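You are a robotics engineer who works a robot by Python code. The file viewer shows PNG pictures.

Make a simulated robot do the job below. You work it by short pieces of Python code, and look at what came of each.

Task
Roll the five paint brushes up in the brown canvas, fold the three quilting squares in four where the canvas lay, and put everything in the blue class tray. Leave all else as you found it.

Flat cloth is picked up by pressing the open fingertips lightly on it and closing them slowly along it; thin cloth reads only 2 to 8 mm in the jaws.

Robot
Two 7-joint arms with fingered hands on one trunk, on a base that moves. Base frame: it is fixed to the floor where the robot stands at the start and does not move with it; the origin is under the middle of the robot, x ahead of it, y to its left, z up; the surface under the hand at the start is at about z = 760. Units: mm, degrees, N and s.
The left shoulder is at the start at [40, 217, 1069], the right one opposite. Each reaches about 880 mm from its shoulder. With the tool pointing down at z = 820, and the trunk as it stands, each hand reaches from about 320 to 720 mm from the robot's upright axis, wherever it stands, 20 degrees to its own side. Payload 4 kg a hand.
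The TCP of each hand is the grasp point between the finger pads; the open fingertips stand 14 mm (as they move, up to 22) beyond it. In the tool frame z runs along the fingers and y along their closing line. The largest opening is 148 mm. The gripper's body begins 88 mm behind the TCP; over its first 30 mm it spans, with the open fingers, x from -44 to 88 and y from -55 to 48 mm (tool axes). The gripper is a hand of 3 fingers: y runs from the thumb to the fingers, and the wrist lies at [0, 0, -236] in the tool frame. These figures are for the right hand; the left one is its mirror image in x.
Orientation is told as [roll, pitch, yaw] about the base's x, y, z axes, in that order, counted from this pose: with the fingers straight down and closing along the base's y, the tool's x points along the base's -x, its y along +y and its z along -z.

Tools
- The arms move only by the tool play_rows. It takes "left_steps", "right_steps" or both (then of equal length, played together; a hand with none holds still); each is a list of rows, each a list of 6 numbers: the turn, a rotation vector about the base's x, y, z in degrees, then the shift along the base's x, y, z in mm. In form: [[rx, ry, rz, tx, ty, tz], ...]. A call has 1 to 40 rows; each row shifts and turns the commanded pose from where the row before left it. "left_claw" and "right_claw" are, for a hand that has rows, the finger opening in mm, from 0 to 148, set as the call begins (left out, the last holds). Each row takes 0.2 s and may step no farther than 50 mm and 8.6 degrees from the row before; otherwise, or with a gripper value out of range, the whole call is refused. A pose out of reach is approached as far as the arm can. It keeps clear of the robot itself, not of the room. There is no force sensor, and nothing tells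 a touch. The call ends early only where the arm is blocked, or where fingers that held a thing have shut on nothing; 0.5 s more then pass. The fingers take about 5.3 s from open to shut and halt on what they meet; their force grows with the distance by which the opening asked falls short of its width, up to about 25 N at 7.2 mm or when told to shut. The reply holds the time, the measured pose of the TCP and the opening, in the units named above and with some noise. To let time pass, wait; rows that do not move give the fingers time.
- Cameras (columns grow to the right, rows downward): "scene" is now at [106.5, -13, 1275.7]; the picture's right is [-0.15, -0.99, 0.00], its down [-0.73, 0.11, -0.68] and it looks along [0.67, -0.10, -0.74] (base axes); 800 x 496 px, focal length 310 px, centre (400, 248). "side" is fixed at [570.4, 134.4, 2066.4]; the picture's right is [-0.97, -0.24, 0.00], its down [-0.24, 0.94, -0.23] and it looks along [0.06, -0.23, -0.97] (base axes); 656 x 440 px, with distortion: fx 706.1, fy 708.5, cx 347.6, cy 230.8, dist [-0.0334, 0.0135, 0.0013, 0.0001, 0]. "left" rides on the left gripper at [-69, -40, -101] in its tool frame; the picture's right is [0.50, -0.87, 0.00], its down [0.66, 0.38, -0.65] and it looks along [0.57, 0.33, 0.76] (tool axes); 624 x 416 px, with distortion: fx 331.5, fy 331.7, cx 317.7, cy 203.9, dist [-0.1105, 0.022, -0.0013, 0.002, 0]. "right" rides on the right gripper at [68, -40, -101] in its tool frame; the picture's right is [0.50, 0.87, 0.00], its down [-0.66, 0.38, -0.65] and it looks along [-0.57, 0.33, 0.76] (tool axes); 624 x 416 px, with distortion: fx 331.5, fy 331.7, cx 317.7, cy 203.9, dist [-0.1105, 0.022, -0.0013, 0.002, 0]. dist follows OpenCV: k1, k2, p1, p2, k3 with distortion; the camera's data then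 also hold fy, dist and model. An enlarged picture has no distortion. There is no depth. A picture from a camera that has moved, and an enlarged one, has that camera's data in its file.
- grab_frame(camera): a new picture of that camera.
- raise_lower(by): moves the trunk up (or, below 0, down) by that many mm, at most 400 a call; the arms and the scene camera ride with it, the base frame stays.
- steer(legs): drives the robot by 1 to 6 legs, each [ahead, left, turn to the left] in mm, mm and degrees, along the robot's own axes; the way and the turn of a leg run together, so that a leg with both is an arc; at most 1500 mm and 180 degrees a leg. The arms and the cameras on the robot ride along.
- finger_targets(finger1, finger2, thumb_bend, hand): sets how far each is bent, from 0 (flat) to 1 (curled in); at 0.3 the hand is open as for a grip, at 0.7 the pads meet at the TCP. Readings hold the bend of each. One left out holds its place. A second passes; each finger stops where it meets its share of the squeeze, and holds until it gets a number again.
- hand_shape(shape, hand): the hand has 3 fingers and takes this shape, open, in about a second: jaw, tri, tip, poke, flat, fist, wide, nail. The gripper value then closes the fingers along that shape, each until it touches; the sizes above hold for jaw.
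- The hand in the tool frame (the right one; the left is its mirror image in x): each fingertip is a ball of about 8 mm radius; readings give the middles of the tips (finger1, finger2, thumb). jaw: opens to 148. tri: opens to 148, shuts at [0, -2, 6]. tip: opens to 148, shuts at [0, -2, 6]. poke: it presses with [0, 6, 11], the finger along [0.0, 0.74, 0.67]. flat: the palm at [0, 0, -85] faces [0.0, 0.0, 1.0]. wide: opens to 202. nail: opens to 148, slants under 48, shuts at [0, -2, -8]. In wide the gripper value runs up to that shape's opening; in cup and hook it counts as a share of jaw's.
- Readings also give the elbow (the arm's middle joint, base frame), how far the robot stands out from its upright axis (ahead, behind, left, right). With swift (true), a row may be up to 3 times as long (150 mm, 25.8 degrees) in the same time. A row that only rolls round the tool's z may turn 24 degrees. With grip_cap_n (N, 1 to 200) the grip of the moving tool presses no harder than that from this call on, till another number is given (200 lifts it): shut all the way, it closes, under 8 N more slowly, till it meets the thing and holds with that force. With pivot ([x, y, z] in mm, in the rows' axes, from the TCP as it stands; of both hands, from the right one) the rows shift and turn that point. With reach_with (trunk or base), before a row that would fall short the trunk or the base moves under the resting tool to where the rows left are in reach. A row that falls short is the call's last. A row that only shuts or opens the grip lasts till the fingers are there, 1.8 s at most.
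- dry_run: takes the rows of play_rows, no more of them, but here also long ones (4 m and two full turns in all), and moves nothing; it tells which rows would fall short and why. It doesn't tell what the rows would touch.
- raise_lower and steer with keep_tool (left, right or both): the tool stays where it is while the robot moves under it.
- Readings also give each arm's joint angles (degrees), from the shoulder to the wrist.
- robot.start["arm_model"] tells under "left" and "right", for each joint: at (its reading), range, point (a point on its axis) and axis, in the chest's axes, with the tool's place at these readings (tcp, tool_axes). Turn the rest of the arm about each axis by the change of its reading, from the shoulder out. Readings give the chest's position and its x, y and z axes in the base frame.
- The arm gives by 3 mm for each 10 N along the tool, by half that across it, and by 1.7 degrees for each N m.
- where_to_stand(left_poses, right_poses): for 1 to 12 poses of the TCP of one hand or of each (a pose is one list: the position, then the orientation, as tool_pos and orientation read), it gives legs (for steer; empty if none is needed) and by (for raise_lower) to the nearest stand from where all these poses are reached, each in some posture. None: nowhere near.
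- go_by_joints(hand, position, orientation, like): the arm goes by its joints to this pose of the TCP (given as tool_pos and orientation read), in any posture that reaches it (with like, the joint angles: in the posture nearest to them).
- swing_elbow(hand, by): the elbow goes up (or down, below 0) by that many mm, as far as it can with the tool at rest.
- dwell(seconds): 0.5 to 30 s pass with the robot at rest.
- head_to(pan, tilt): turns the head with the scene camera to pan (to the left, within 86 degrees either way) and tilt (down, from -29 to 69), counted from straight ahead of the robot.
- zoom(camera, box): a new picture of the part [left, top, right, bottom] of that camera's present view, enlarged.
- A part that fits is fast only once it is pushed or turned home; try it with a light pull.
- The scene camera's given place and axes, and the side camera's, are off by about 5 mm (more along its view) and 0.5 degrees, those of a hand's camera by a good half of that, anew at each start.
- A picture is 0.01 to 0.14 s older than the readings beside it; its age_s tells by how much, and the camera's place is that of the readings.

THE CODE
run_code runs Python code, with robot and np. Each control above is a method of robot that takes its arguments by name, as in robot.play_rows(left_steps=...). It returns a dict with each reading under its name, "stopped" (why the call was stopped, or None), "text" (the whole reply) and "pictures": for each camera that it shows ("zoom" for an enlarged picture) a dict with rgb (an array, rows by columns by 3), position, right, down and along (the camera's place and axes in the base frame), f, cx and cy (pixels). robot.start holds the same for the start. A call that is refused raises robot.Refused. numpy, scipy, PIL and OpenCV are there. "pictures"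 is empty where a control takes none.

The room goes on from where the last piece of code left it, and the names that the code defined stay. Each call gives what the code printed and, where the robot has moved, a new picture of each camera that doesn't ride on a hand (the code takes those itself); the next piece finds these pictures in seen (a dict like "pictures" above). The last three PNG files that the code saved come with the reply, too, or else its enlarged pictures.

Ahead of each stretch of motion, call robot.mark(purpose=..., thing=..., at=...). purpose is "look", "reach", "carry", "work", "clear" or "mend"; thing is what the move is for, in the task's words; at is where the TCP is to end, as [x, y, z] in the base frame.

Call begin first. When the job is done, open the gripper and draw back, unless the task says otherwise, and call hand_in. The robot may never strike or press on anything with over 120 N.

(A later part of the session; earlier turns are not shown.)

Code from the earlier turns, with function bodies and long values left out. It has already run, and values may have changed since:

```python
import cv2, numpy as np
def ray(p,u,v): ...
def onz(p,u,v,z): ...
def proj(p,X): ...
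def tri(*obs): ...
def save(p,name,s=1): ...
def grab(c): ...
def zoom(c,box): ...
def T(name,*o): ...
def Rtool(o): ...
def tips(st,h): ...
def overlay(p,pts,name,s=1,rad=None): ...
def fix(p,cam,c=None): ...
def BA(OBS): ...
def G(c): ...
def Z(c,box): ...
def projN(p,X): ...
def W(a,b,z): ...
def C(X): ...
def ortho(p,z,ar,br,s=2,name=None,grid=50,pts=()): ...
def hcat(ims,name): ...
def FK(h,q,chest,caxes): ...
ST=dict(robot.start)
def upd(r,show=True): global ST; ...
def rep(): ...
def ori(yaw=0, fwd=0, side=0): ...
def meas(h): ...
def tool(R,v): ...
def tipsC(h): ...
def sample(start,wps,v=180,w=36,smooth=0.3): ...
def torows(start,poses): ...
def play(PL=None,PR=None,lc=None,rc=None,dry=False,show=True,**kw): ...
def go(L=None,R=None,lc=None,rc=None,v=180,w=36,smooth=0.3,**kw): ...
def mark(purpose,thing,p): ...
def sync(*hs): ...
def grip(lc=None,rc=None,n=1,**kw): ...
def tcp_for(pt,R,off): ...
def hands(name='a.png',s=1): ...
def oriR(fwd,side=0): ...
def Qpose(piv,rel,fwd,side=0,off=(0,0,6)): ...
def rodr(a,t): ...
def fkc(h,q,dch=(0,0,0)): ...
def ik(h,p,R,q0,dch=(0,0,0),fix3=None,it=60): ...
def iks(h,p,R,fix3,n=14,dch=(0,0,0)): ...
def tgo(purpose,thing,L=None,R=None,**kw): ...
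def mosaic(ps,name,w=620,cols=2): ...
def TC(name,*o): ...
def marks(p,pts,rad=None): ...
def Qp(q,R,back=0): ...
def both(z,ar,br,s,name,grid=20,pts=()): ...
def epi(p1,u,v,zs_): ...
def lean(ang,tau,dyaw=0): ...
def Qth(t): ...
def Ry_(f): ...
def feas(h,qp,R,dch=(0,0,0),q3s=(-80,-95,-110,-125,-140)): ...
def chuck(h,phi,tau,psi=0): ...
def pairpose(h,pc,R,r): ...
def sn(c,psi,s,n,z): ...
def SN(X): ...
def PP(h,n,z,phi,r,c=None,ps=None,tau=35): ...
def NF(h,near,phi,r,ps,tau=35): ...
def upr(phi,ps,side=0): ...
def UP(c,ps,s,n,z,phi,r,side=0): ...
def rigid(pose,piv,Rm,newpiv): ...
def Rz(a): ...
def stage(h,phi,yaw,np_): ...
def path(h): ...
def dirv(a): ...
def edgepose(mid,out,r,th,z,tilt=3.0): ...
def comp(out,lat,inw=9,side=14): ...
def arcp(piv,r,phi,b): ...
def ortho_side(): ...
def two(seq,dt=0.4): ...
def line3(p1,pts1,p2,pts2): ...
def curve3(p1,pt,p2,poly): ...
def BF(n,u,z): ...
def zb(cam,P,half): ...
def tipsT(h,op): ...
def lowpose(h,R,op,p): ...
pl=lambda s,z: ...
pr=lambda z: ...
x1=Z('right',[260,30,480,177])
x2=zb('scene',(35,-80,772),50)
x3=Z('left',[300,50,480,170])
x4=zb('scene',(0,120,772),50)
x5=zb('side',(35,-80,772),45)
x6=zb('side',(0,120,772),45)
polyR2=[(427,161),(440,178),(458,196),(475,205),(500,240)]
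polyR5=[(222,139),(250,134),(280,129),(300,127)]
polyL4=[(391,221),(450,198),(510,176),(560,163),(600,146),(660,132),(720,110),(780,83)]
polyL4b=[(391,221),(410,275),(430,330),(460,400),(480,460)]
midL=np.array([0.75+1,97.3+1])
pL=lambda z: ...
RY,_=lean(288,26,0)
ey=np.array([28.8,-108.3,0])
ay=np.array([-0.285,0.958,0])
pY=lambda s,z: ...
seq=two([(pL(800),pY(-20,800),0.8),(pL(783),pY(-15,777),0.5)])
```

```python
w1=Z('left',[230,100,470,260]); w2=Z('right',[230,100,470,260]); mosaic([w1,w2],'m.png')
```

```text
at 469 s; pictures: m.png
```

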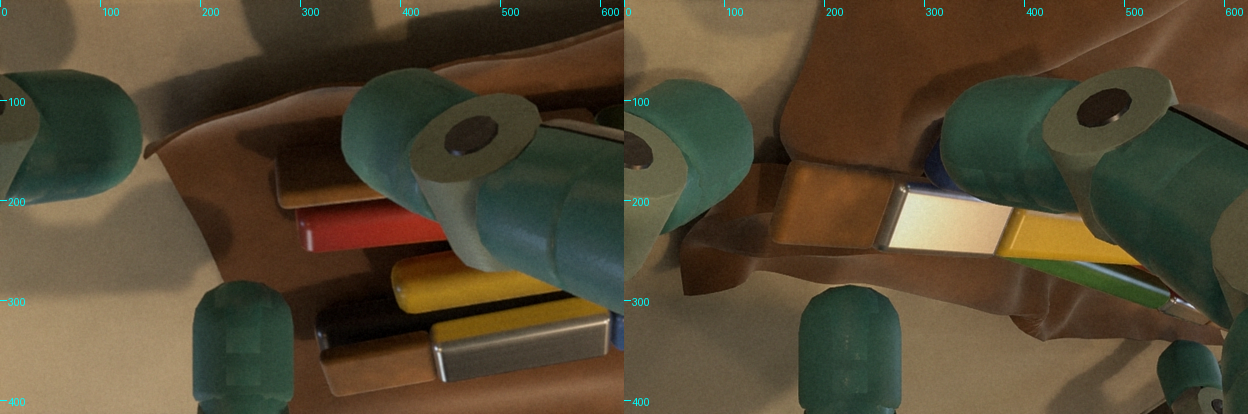

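```python
TC('FL',(x3,92,204),(w1,144,158))
TC('green top end',(x3,244,270),(w1,283,207))
TC('FR',(x1,81,206),(w2,60,295))
TC('yel near top',(x1,330,91),(w2,170,164))
TC('yel far top',(x1,268,142),(w2,149,241))
print('red',C(onz(w1,305,250,772)),C(onz(w1,298,215,766)))
```

```text
FL [  8.5 123.8 768.4] [1.2, 1.2]
green top end [  2.5 100.  775.5] [0.4, 0.4]
FR [ 71.3 -89.7 766.2] [0.3, 0.3]
yel near top [  28.7 -107.7  778.2] [0.4, 0.4]
yel far top [  40.4 -103.6  783.1] [0.1, 0.1]
red [-10.3  95.2 772. ] [ -6.9  96.3 766. ]
at 469 s; pictures: none, as the robot has not moved
```

```python
midL=np.array([0.3,98.6]); ey=np.array([34.0,-105.6,0])
pL=lambda z: edgepose(midL,60,26,-60,z,0.5)
pY=lambda s,z: lowpose('right',RY,34,ey+ay*s+[0.5,-0.5,z])
seq=two([(pL(773),pY(-13,778),0.4),(pL(768.5),pY(-8,778),0.4),(pL(768.5),pY(12,778),0.8)])
r=tgo('reach','far corners of the brown canvas',**seq,smooth=0.15)
print(tipsC('left'))
w1=Z('left',[200,80,500,280])
r=grip(lc=0,n=1,grip_cap_n=14)
print(tipsC('left'))
w3=Z('left',[200,80,500,280]); w2=Z('right',[200,80,500,280]); y1=zb('scene',(0,20,772),130); mosaic([w1,w3,w2,y1],'m.png')
```

```text
left [  6.9 108.4 774.7] err [ 0.2 -1.4  0.1] [-0.1  0.1  0.2] grip 32.0 tipz [770.  770.6 770.1] q [  94   27 -106  102 -117   90  -12] elb [-101.  358. 1085.]
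right [ 24.4 -75.2 794.7] err [-0.6  0.5  0.3] [-0.3  0.   0.2] grip 33.4 tipz [794.4 794.1 779.1] q [ 87  33 -97  91 -93  78 102] elb [-117. -390. 1053.]
[[ 18.  125.9 770. ]
 [-12.7 107.6 770.6]
 [ 17.2  90.5 770.1]]
left [  6.8 108.6 774.1] err [ 0.  -1.2 -0.5] [-0.   0.1  0.2] grip 16.0 tipz [770.1 769.8 770.2] q [  94   27 -106  101 -117   90  -12] elb [-101.  357. 1085.]
[[ 14.1 120.7 770.1]
 [ -3.8 108.5 769.8]
 [ 13.2  98.  770.2]]
at 473 s; pictures: scene, side, m.png
```

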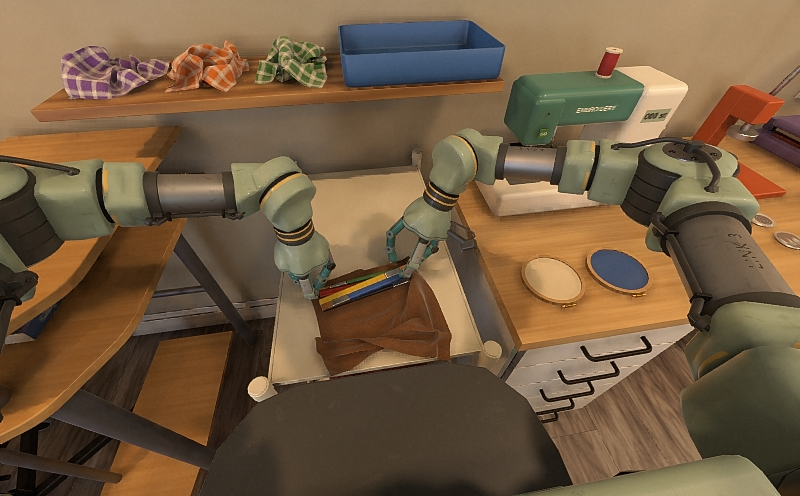

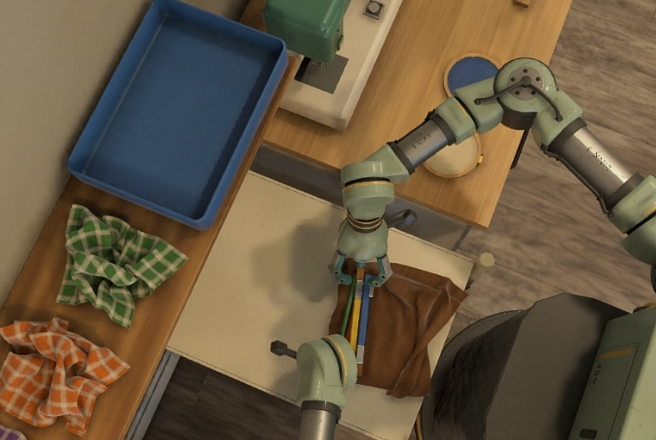

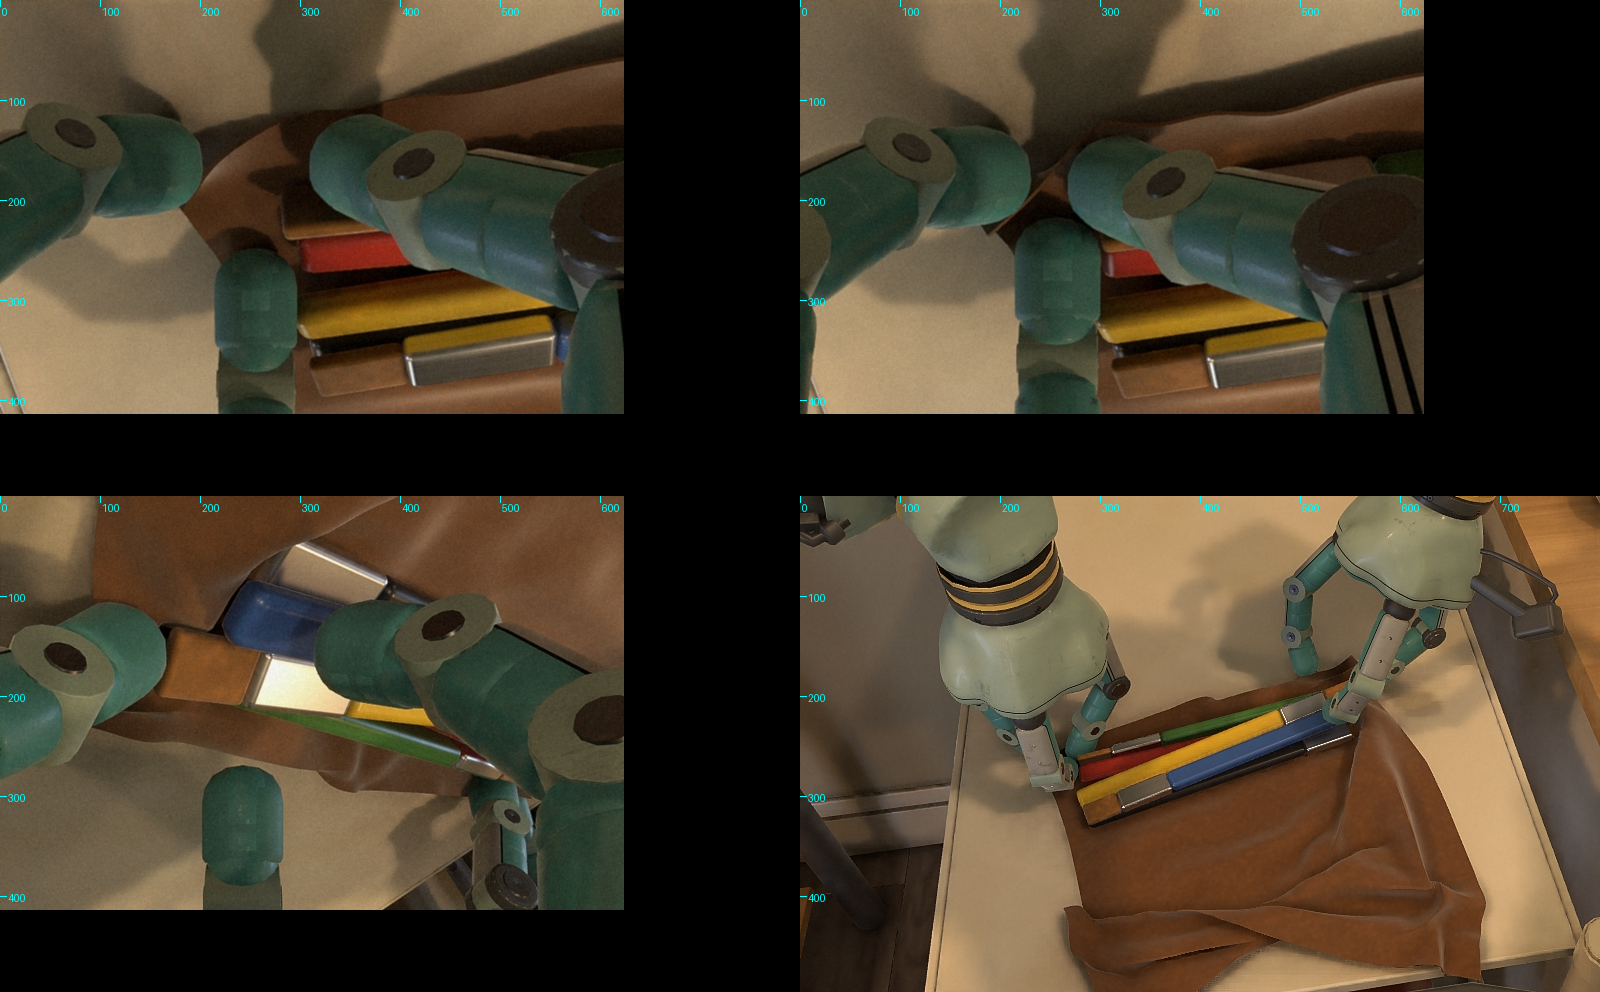

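```python
w3=Z('left',[280,140,400,220]); y1=zb('scene',(5,105,772),34); y2=zb('right',(5,105,772),52); y3=zb('side',(5,105,772),30); mosaic([w3,y1,y2,y3],'m.png'); print(ST['left_fingertips'], {k:ST[k] for k in ST if 'left' in k and ('bend' in k or 'grip' in k or 'claw' in k or 'open' in k)})
```

```text
[[-12.4, 6.8, 4.1], [9.2, 5.2, 4.3], [-0.2, -12.4, 3.8]] {'left_grip_width': 16.0, 'left_bend': [0.68, 0.69, 0.66]}
at 473 s; pictures: m.png
```

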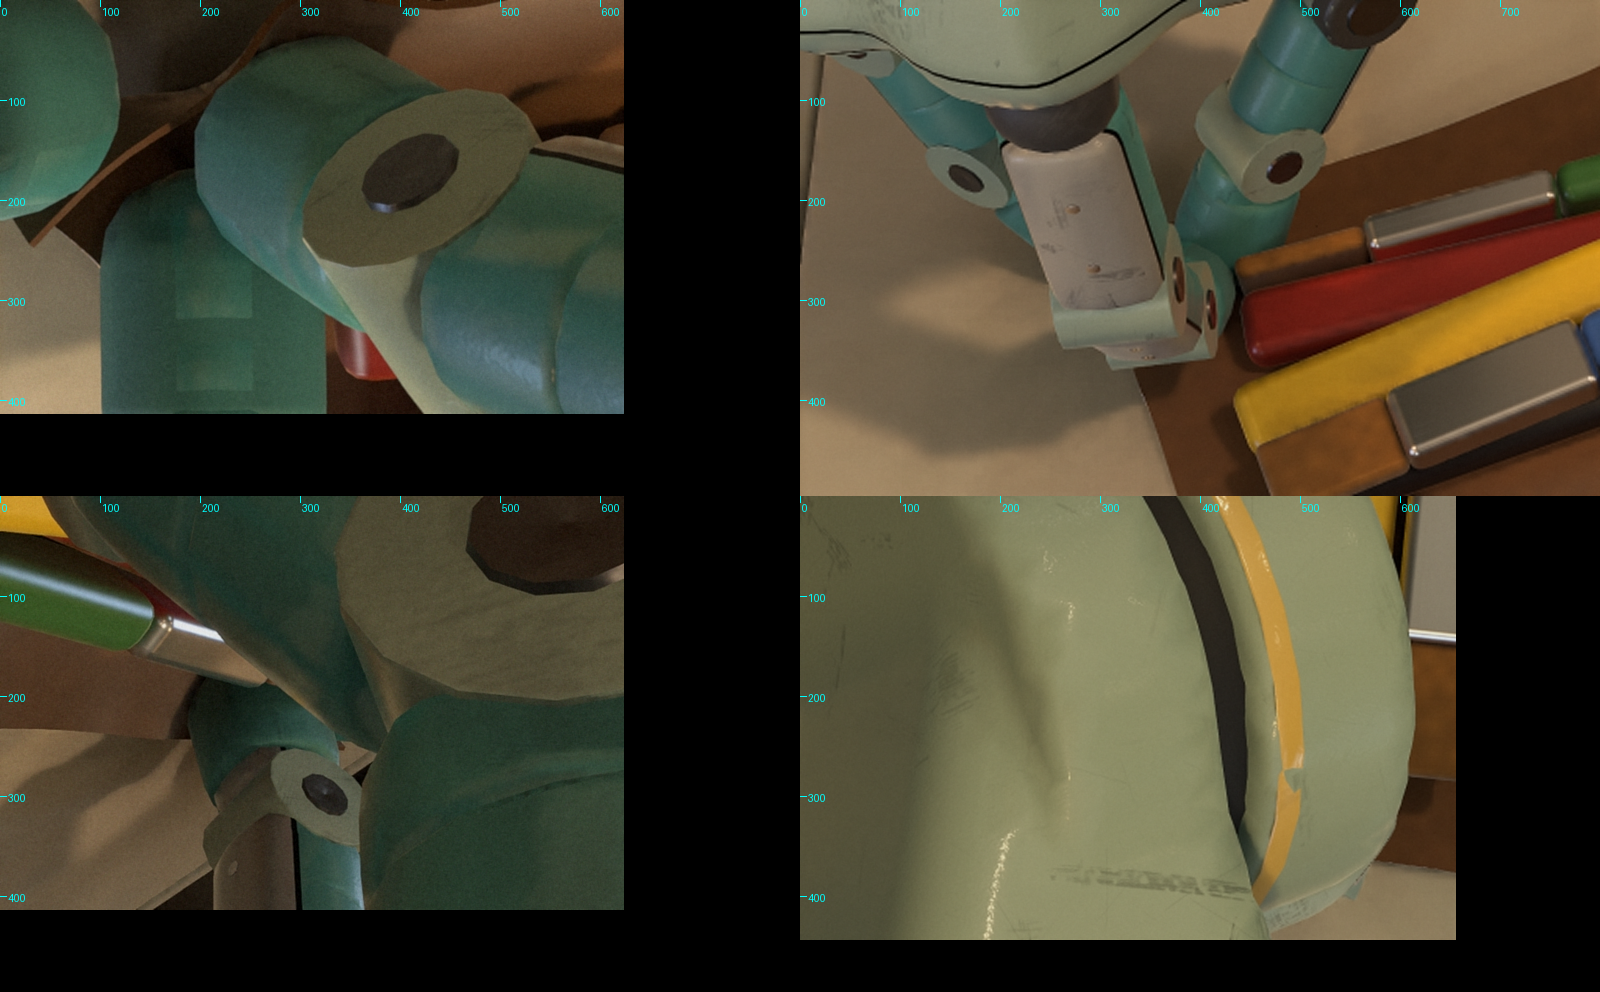

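```python
pT=lambda a,b,z: lowpose('right',RY,34,(a+0.5,b-0.5,z))
seq=two([(pL(769.8),pT(24,-102,784),0.4),(pL(770),pT(16,-101,778),0.4),(pL(770),pT(15,-101,773),0.3)])
r=tgo('reach','far corners of the brown canvas',**seq,smooth=0.15,lc=0,grip_cap_n=200)
print(tipsC('left'),tipsC('right'))
w3=Z('left',[240,110,450,250]); w2=Z('right',[200,80,500,280]); y1=zb('scene',(0,20,772),130); mosaic([w3,w2,y1],'m.png')
```

```text
left [  6.7 107.9 776.8] err [-0.1 -1.9  0.7] [0.  0.1 0.1] grip 0.0 tipz [773.5 770.1 770.5] q [  94   27 -106  102 -117   90  -12] elb [-101.  357. 1086.]
right [  9.2 -82.7 789.4] err [-0.1 -0.   0. ] [-0.3  0.1  0.2] grip 33.4 tipz [789.1 788.8 773.8] q [ 88  35 -99  95 -93  75 104] elb [-125. -402. 1054.]
[[ 12.6 115.  773.5]
 [  1.8 110.5 770.1]
 [  9.4 104.1 770.5]] [[ -15.1  -77.1  789.1]
 [  25.7  -63.4  788.8]
 [  15.3 -101.5  773.8]]
at 475 s; pictures: scene, side, m.png
```

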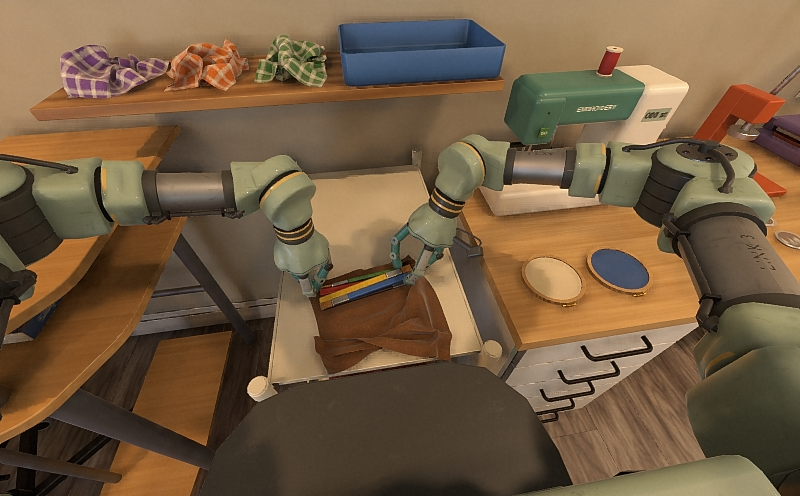

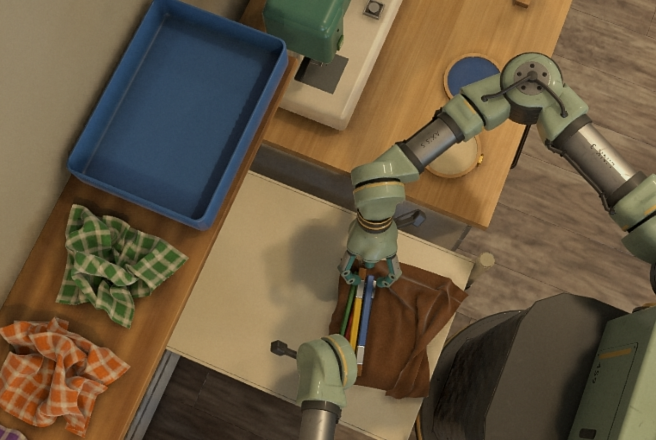

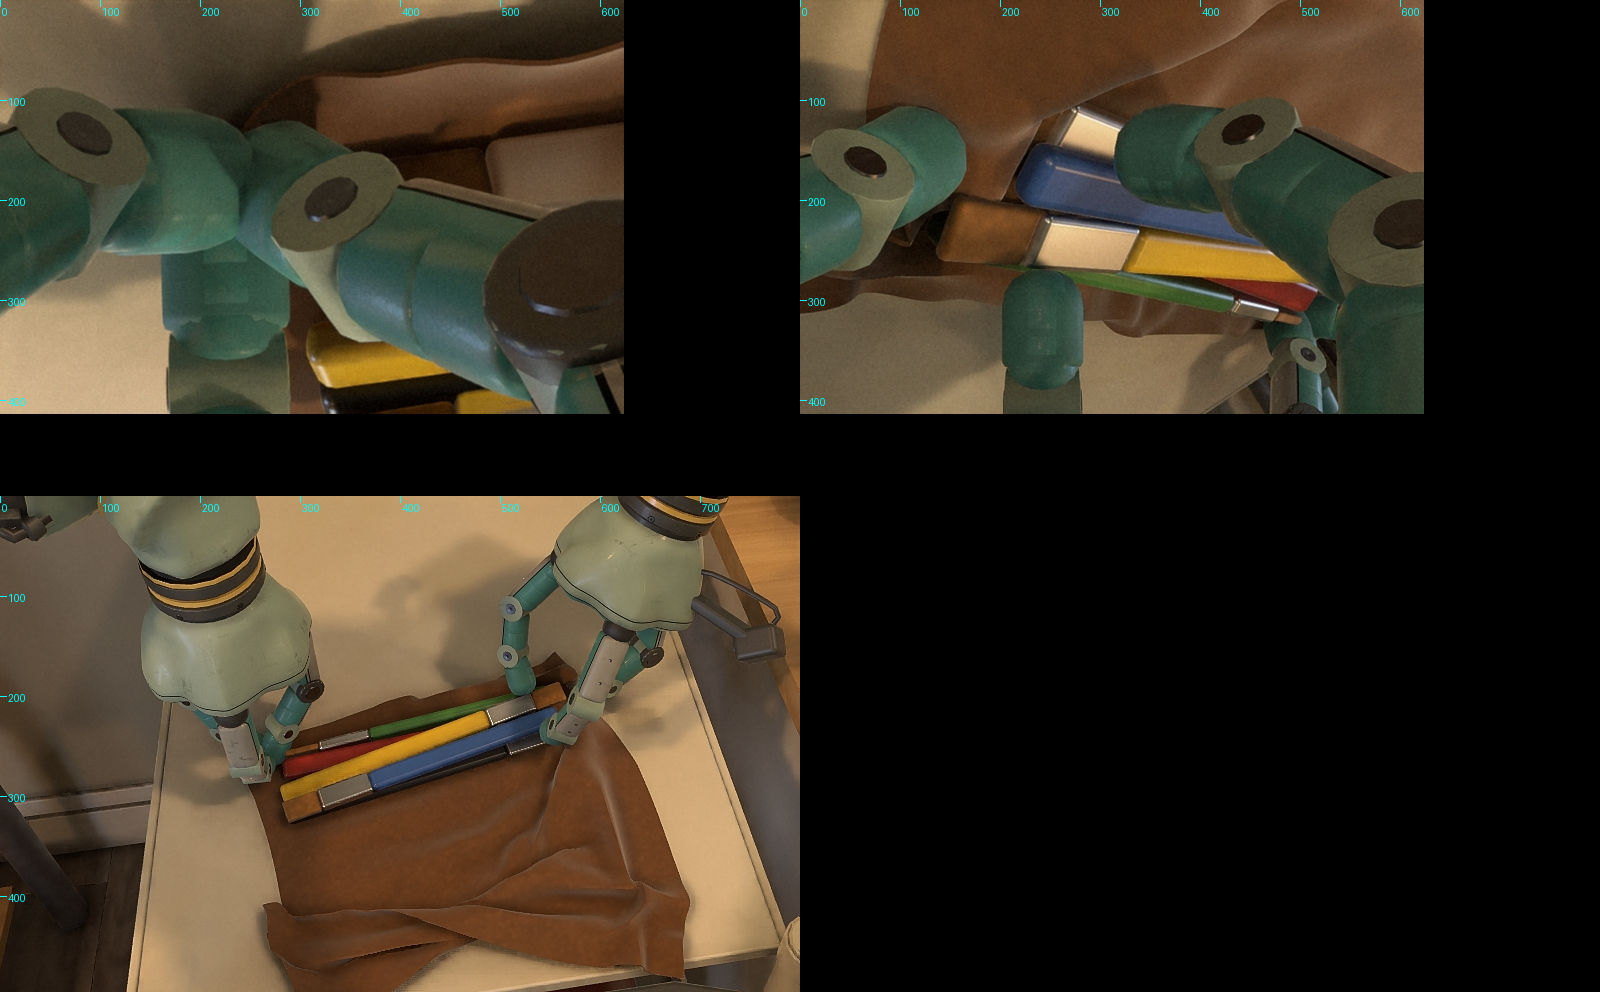

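```python
pl2=pL(782); pl2=(pl2[0]+np.array([1,2,0]),pl2[1])
seq=two([(pl2,pT(15,-100,768.2),0.7)])
r=tgo('work','brown canvas',**seq,smooth=0.15)
print(tipsC('left'),tipsC('right'))
w3=Z('left',[200,80,500,280]); w2=Z('right',[200,80,500,280]); y1=zb('scene',(0,100,772),50); y2=zb('right',(5,105,772),52); mosaic([w3,w2,y1,y2],'m.png')
```

```text
left [  6.7 109.9 786.9] err [-1.1 -1.9 -1.2] [-0.   0.1  0.1] grip 0.0 tipz [783.6 779.7 780.9] q [  95   27 -106  102 -116   91  -13] elb [-102.  359. 1092.]
right [  8.9 -81.7 785.1] err [-0.5 -0.1  0.5] [-0.3  0.   0.2] grip 33.5 tipz [784.8 785.1 769.5] q [ 87  35 -99  95 -93  75 105] elb [-124. -401. 1051.]
[[ 12.6 117.1 783.6]
 [  0.5 113.4 779.7]
 [  7.5 107.6 780.9]] [[ -15.5  -76.1  784.8]
 [  23.9  -61.8  785.1]
 [  15.  -100.5  769.5]]
at 477 s; pictures: scene, side, m.png
```

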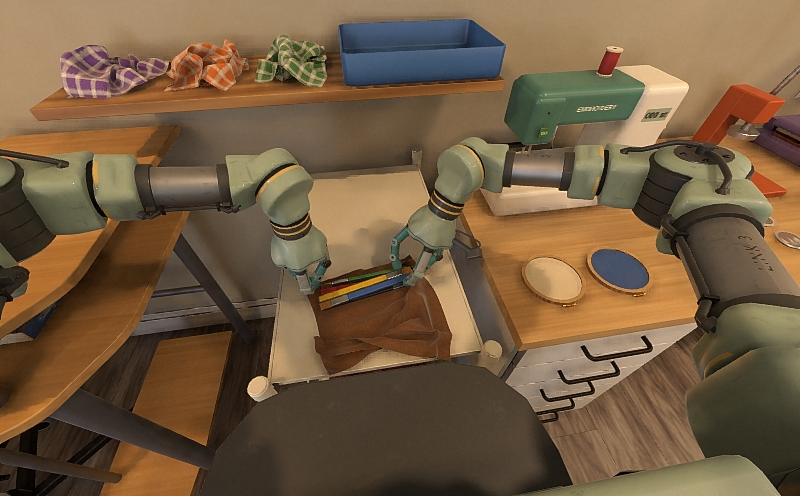

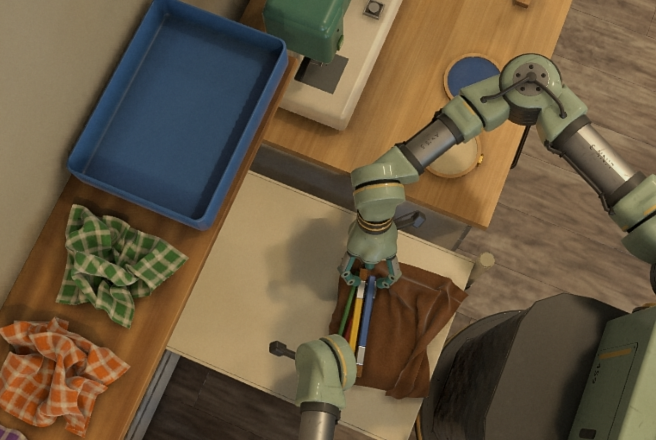

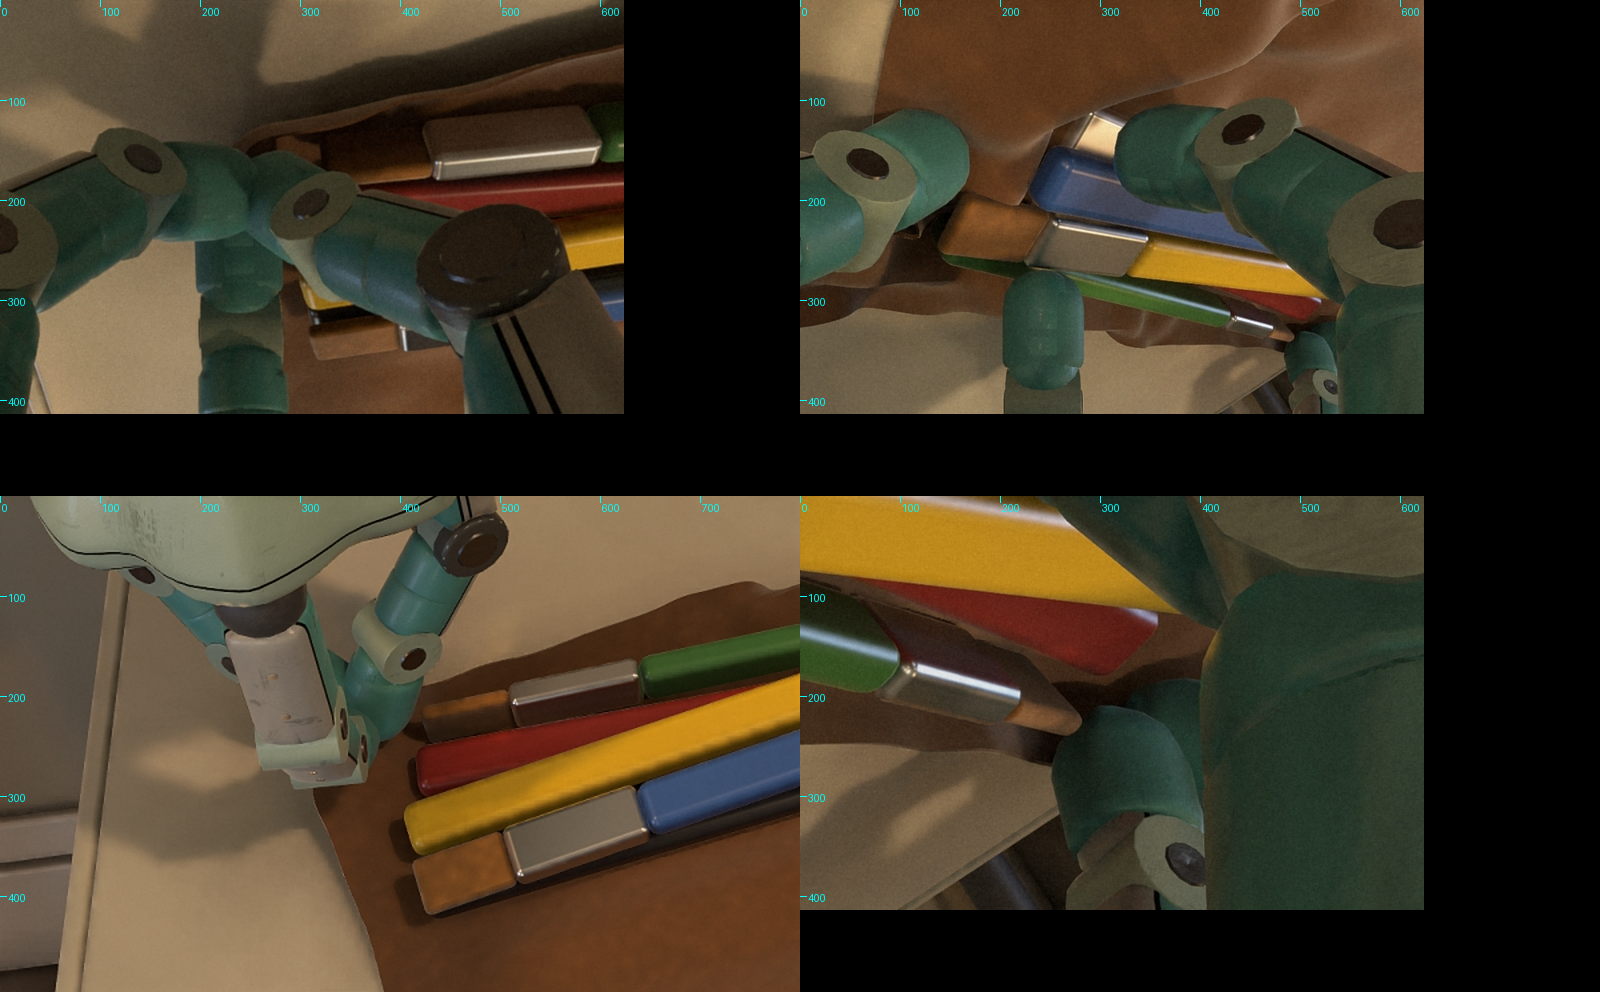

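```python
RY2,_=lean(288,29,0)
pT2=lambda a,b,z: lowpose('right',RY2,46,(a+0.5,b-0.5,z))
pl3=(pl2[0]+np.array([0,1,-4]),pl2[1])
seq=two([(pl3,pT2(16,-104,768.6),0.6),(pl3,pT2(21,-120,768.2),0.6)])
r=tgo('work','brown canvas',**seq,smooth=0.15,rc=46)
print(tipsC('left'),tipsC('right'))
w3=Z('left',[200,80,500,280]); w2=Z('right',[150,50,550,316]); y1=zb('scene',(0,0,772),130); mosaic([w3,w2,y1],'m.png')
```

```text
left [  7.4 111.  782.8] err [-0.4 -1.8 -1.3] [-0.   0.1  0.2] grip 0.0 tipz [779.5 775.6 776.8] q [  95   27 -106  102 -116   91  -13] elb [-102.  359. 1090.]
right [ 14.  -96.8 789.2] err [-0.   0.7  0.7] [-0.3 -0.2 -0.1] grip 45.8 tipz [791.2 791.5 769.3] q [ 86  38 -97  94 -90  75 100] elb [-134. -415. 1046.]
[[ 13.3 118.2 779.5]
 [  1.3 114.5 775.6]
 [  8.2 108.7 776.8]] [[ -15.2  -89.6  791.2]
 [  34.4  -72.2  791.5]
 [  20.9 -119.8  769.3]]
at 479 s; pictures: scene, side, m.png
```

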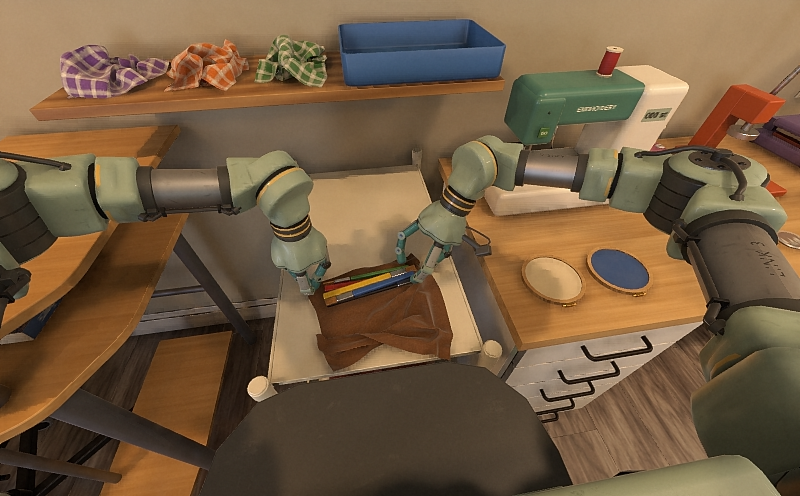

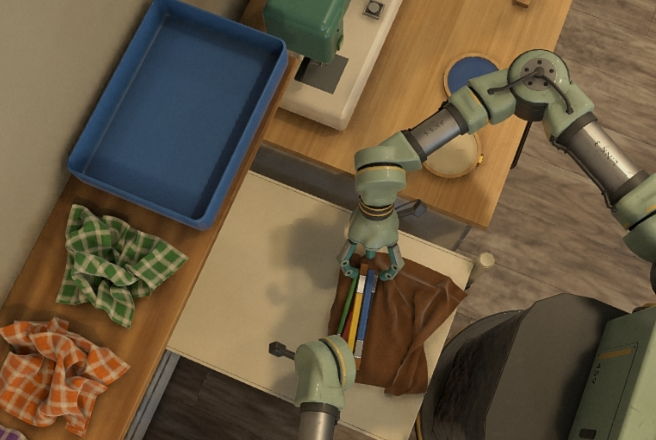

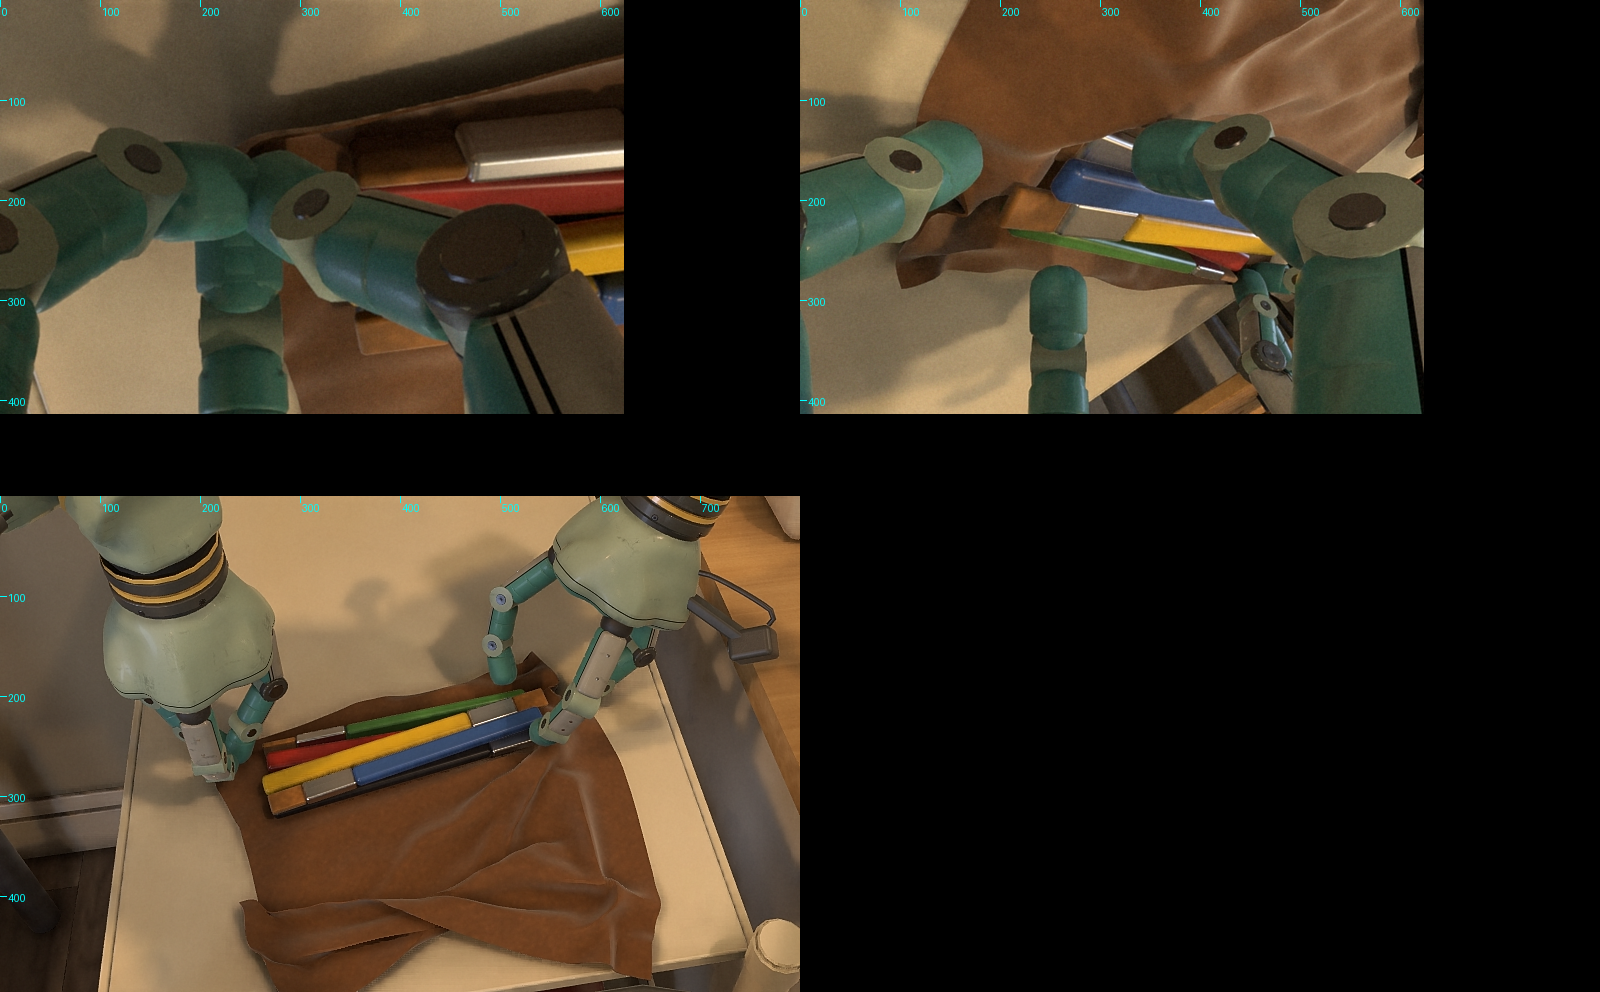

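```python
w2=Z('right',[250,90,450,223]); y1=zb('scene',(5,-85,772),40); y2=zb('side',(5,-85,772),36); y3=zb('left',(5,-85,772),52); mosaic([w2,y1,y2,y3],'m.png')
```

```text
at 479 s; pictures: m.png
```

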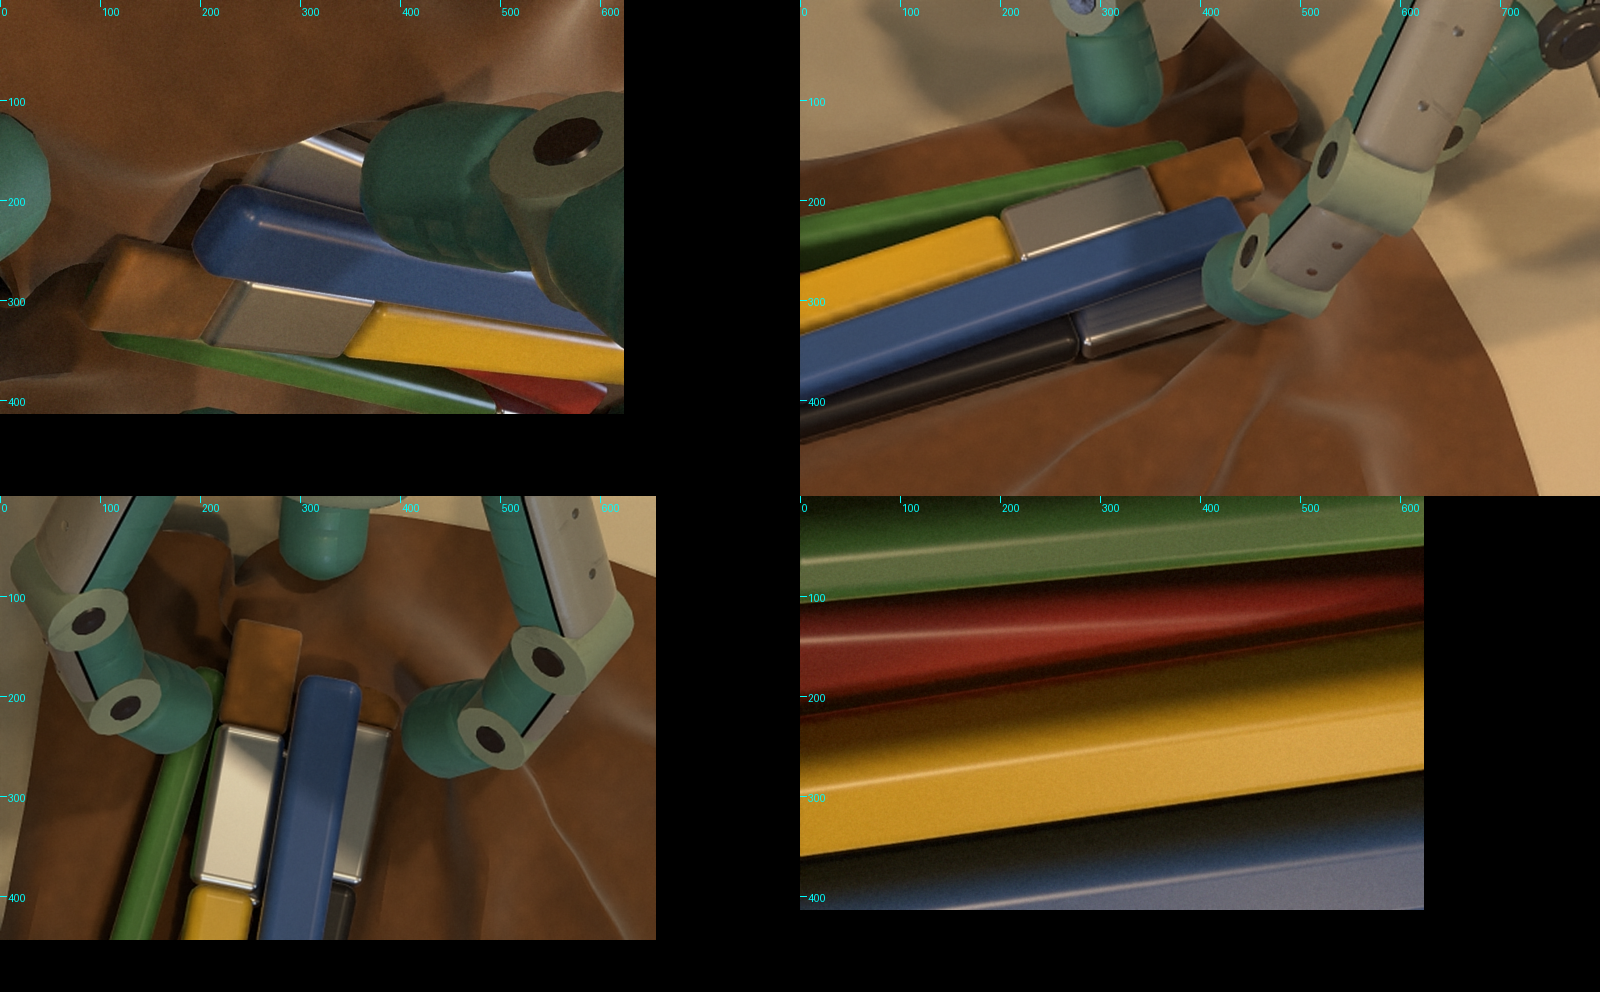

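```python
seq=two([(pl3,pT2(21,-136,768.0),0.8)])
r=tgo('work','brown canvas',**seq,smooth=0.15)
print(tipsC('left'),tipsC('right'))
w2=Z('right',[200,70,500,270]); y1=zb('scene',(0,0,772),130); y2=zb('side',(5,-85,772),45); y3=Z('left',[200,80,500,280]); mosaic([w2,y1,y2,y3],'m.png')
```

```text
left [  7.5 110.8 782.8] err [-0.3 -2.  -1.3] [-0.   0.1  0.2] grip 0.0 tipz [779.5 775.6 776.8] q [  95   27 -106  102 -116   90  -13] elb [-102.  359. 1090.]
right [  13.3 -113.4  788.6] err [-0.7  0.1  0.3] [-0.3 -0.2 -0. ] grip 47.7 tipz [790.6 790.9 769.2] q [ 86  40 -97  94 -90  76  97] elb [-140. -426. 1047.]
[[ 13.4 118.  779.5]
 [  1.3 114.3 775.6]
 [  8.2 108.5 776.8]] [[ -15.9 -106.2  790.6]
 [  33.7  -88.8  790.9]
 [  21.  -136.6  769.2]]
at 482 s; pictures: scene, side, m.png
```

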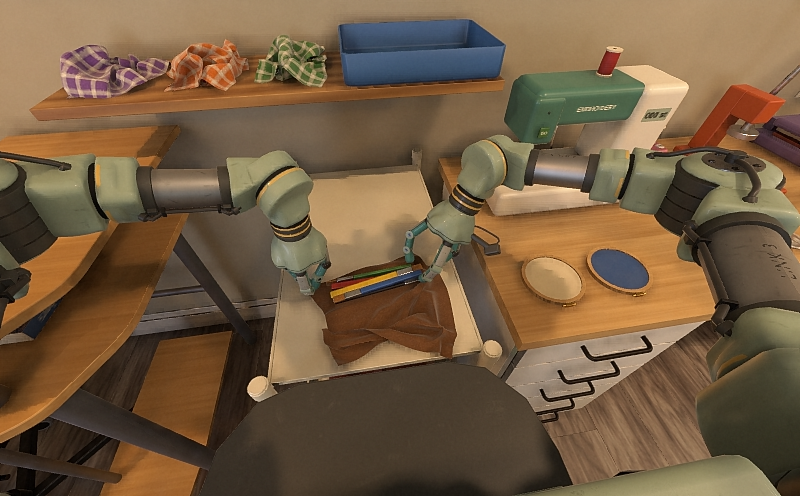

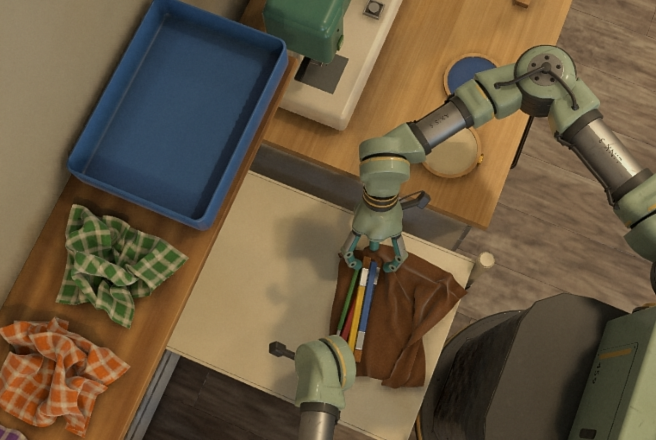

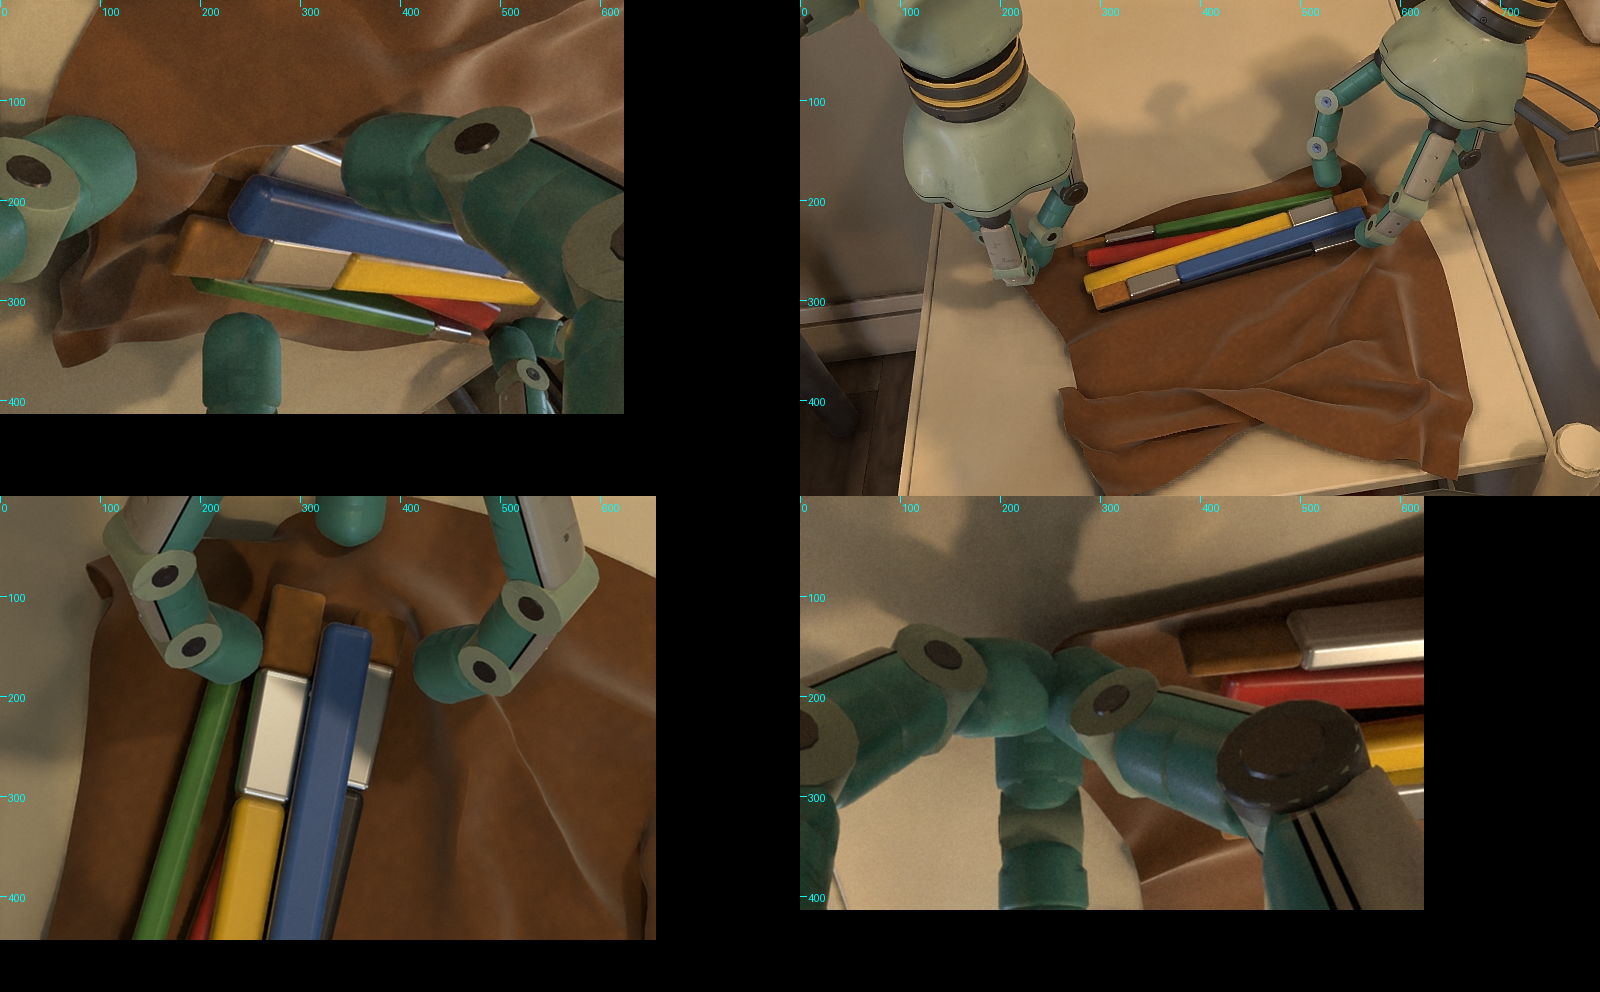

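```python
RR2=ori(60)
r=tgo('reach','far corners of the brown canvas',R=[pT2(21,-133,790),Qp((58,-108,812),RR2)],v=90,w=36)
print(tipsC('right'))
w2=Z('right',[170,20,530,260]); y1=zb('scene',(30,-95,772),50); y2=zb('side',(20,-90,772),45); y3=Z('left',[200,80,500,280]); mosaic([w2,y1,y2,y3],'m.png')
```

```text
right [  57.3 -107.8  817.9] err [-0.7  0.2 -0.1] [-0.1 -0.  -0.1] grip 45.2 tipz [812.1 811.5 812.1] q [ 101   23 -111   89 -105   88   67] elb [ -97. -332. 1128.]
[[  31.5 -122.5  812.1]
 [  56.9  -76.4  811.5]
 [  84.1 -123.3  812.1]]
at 485 s; pictures: scene, side, m.png
```

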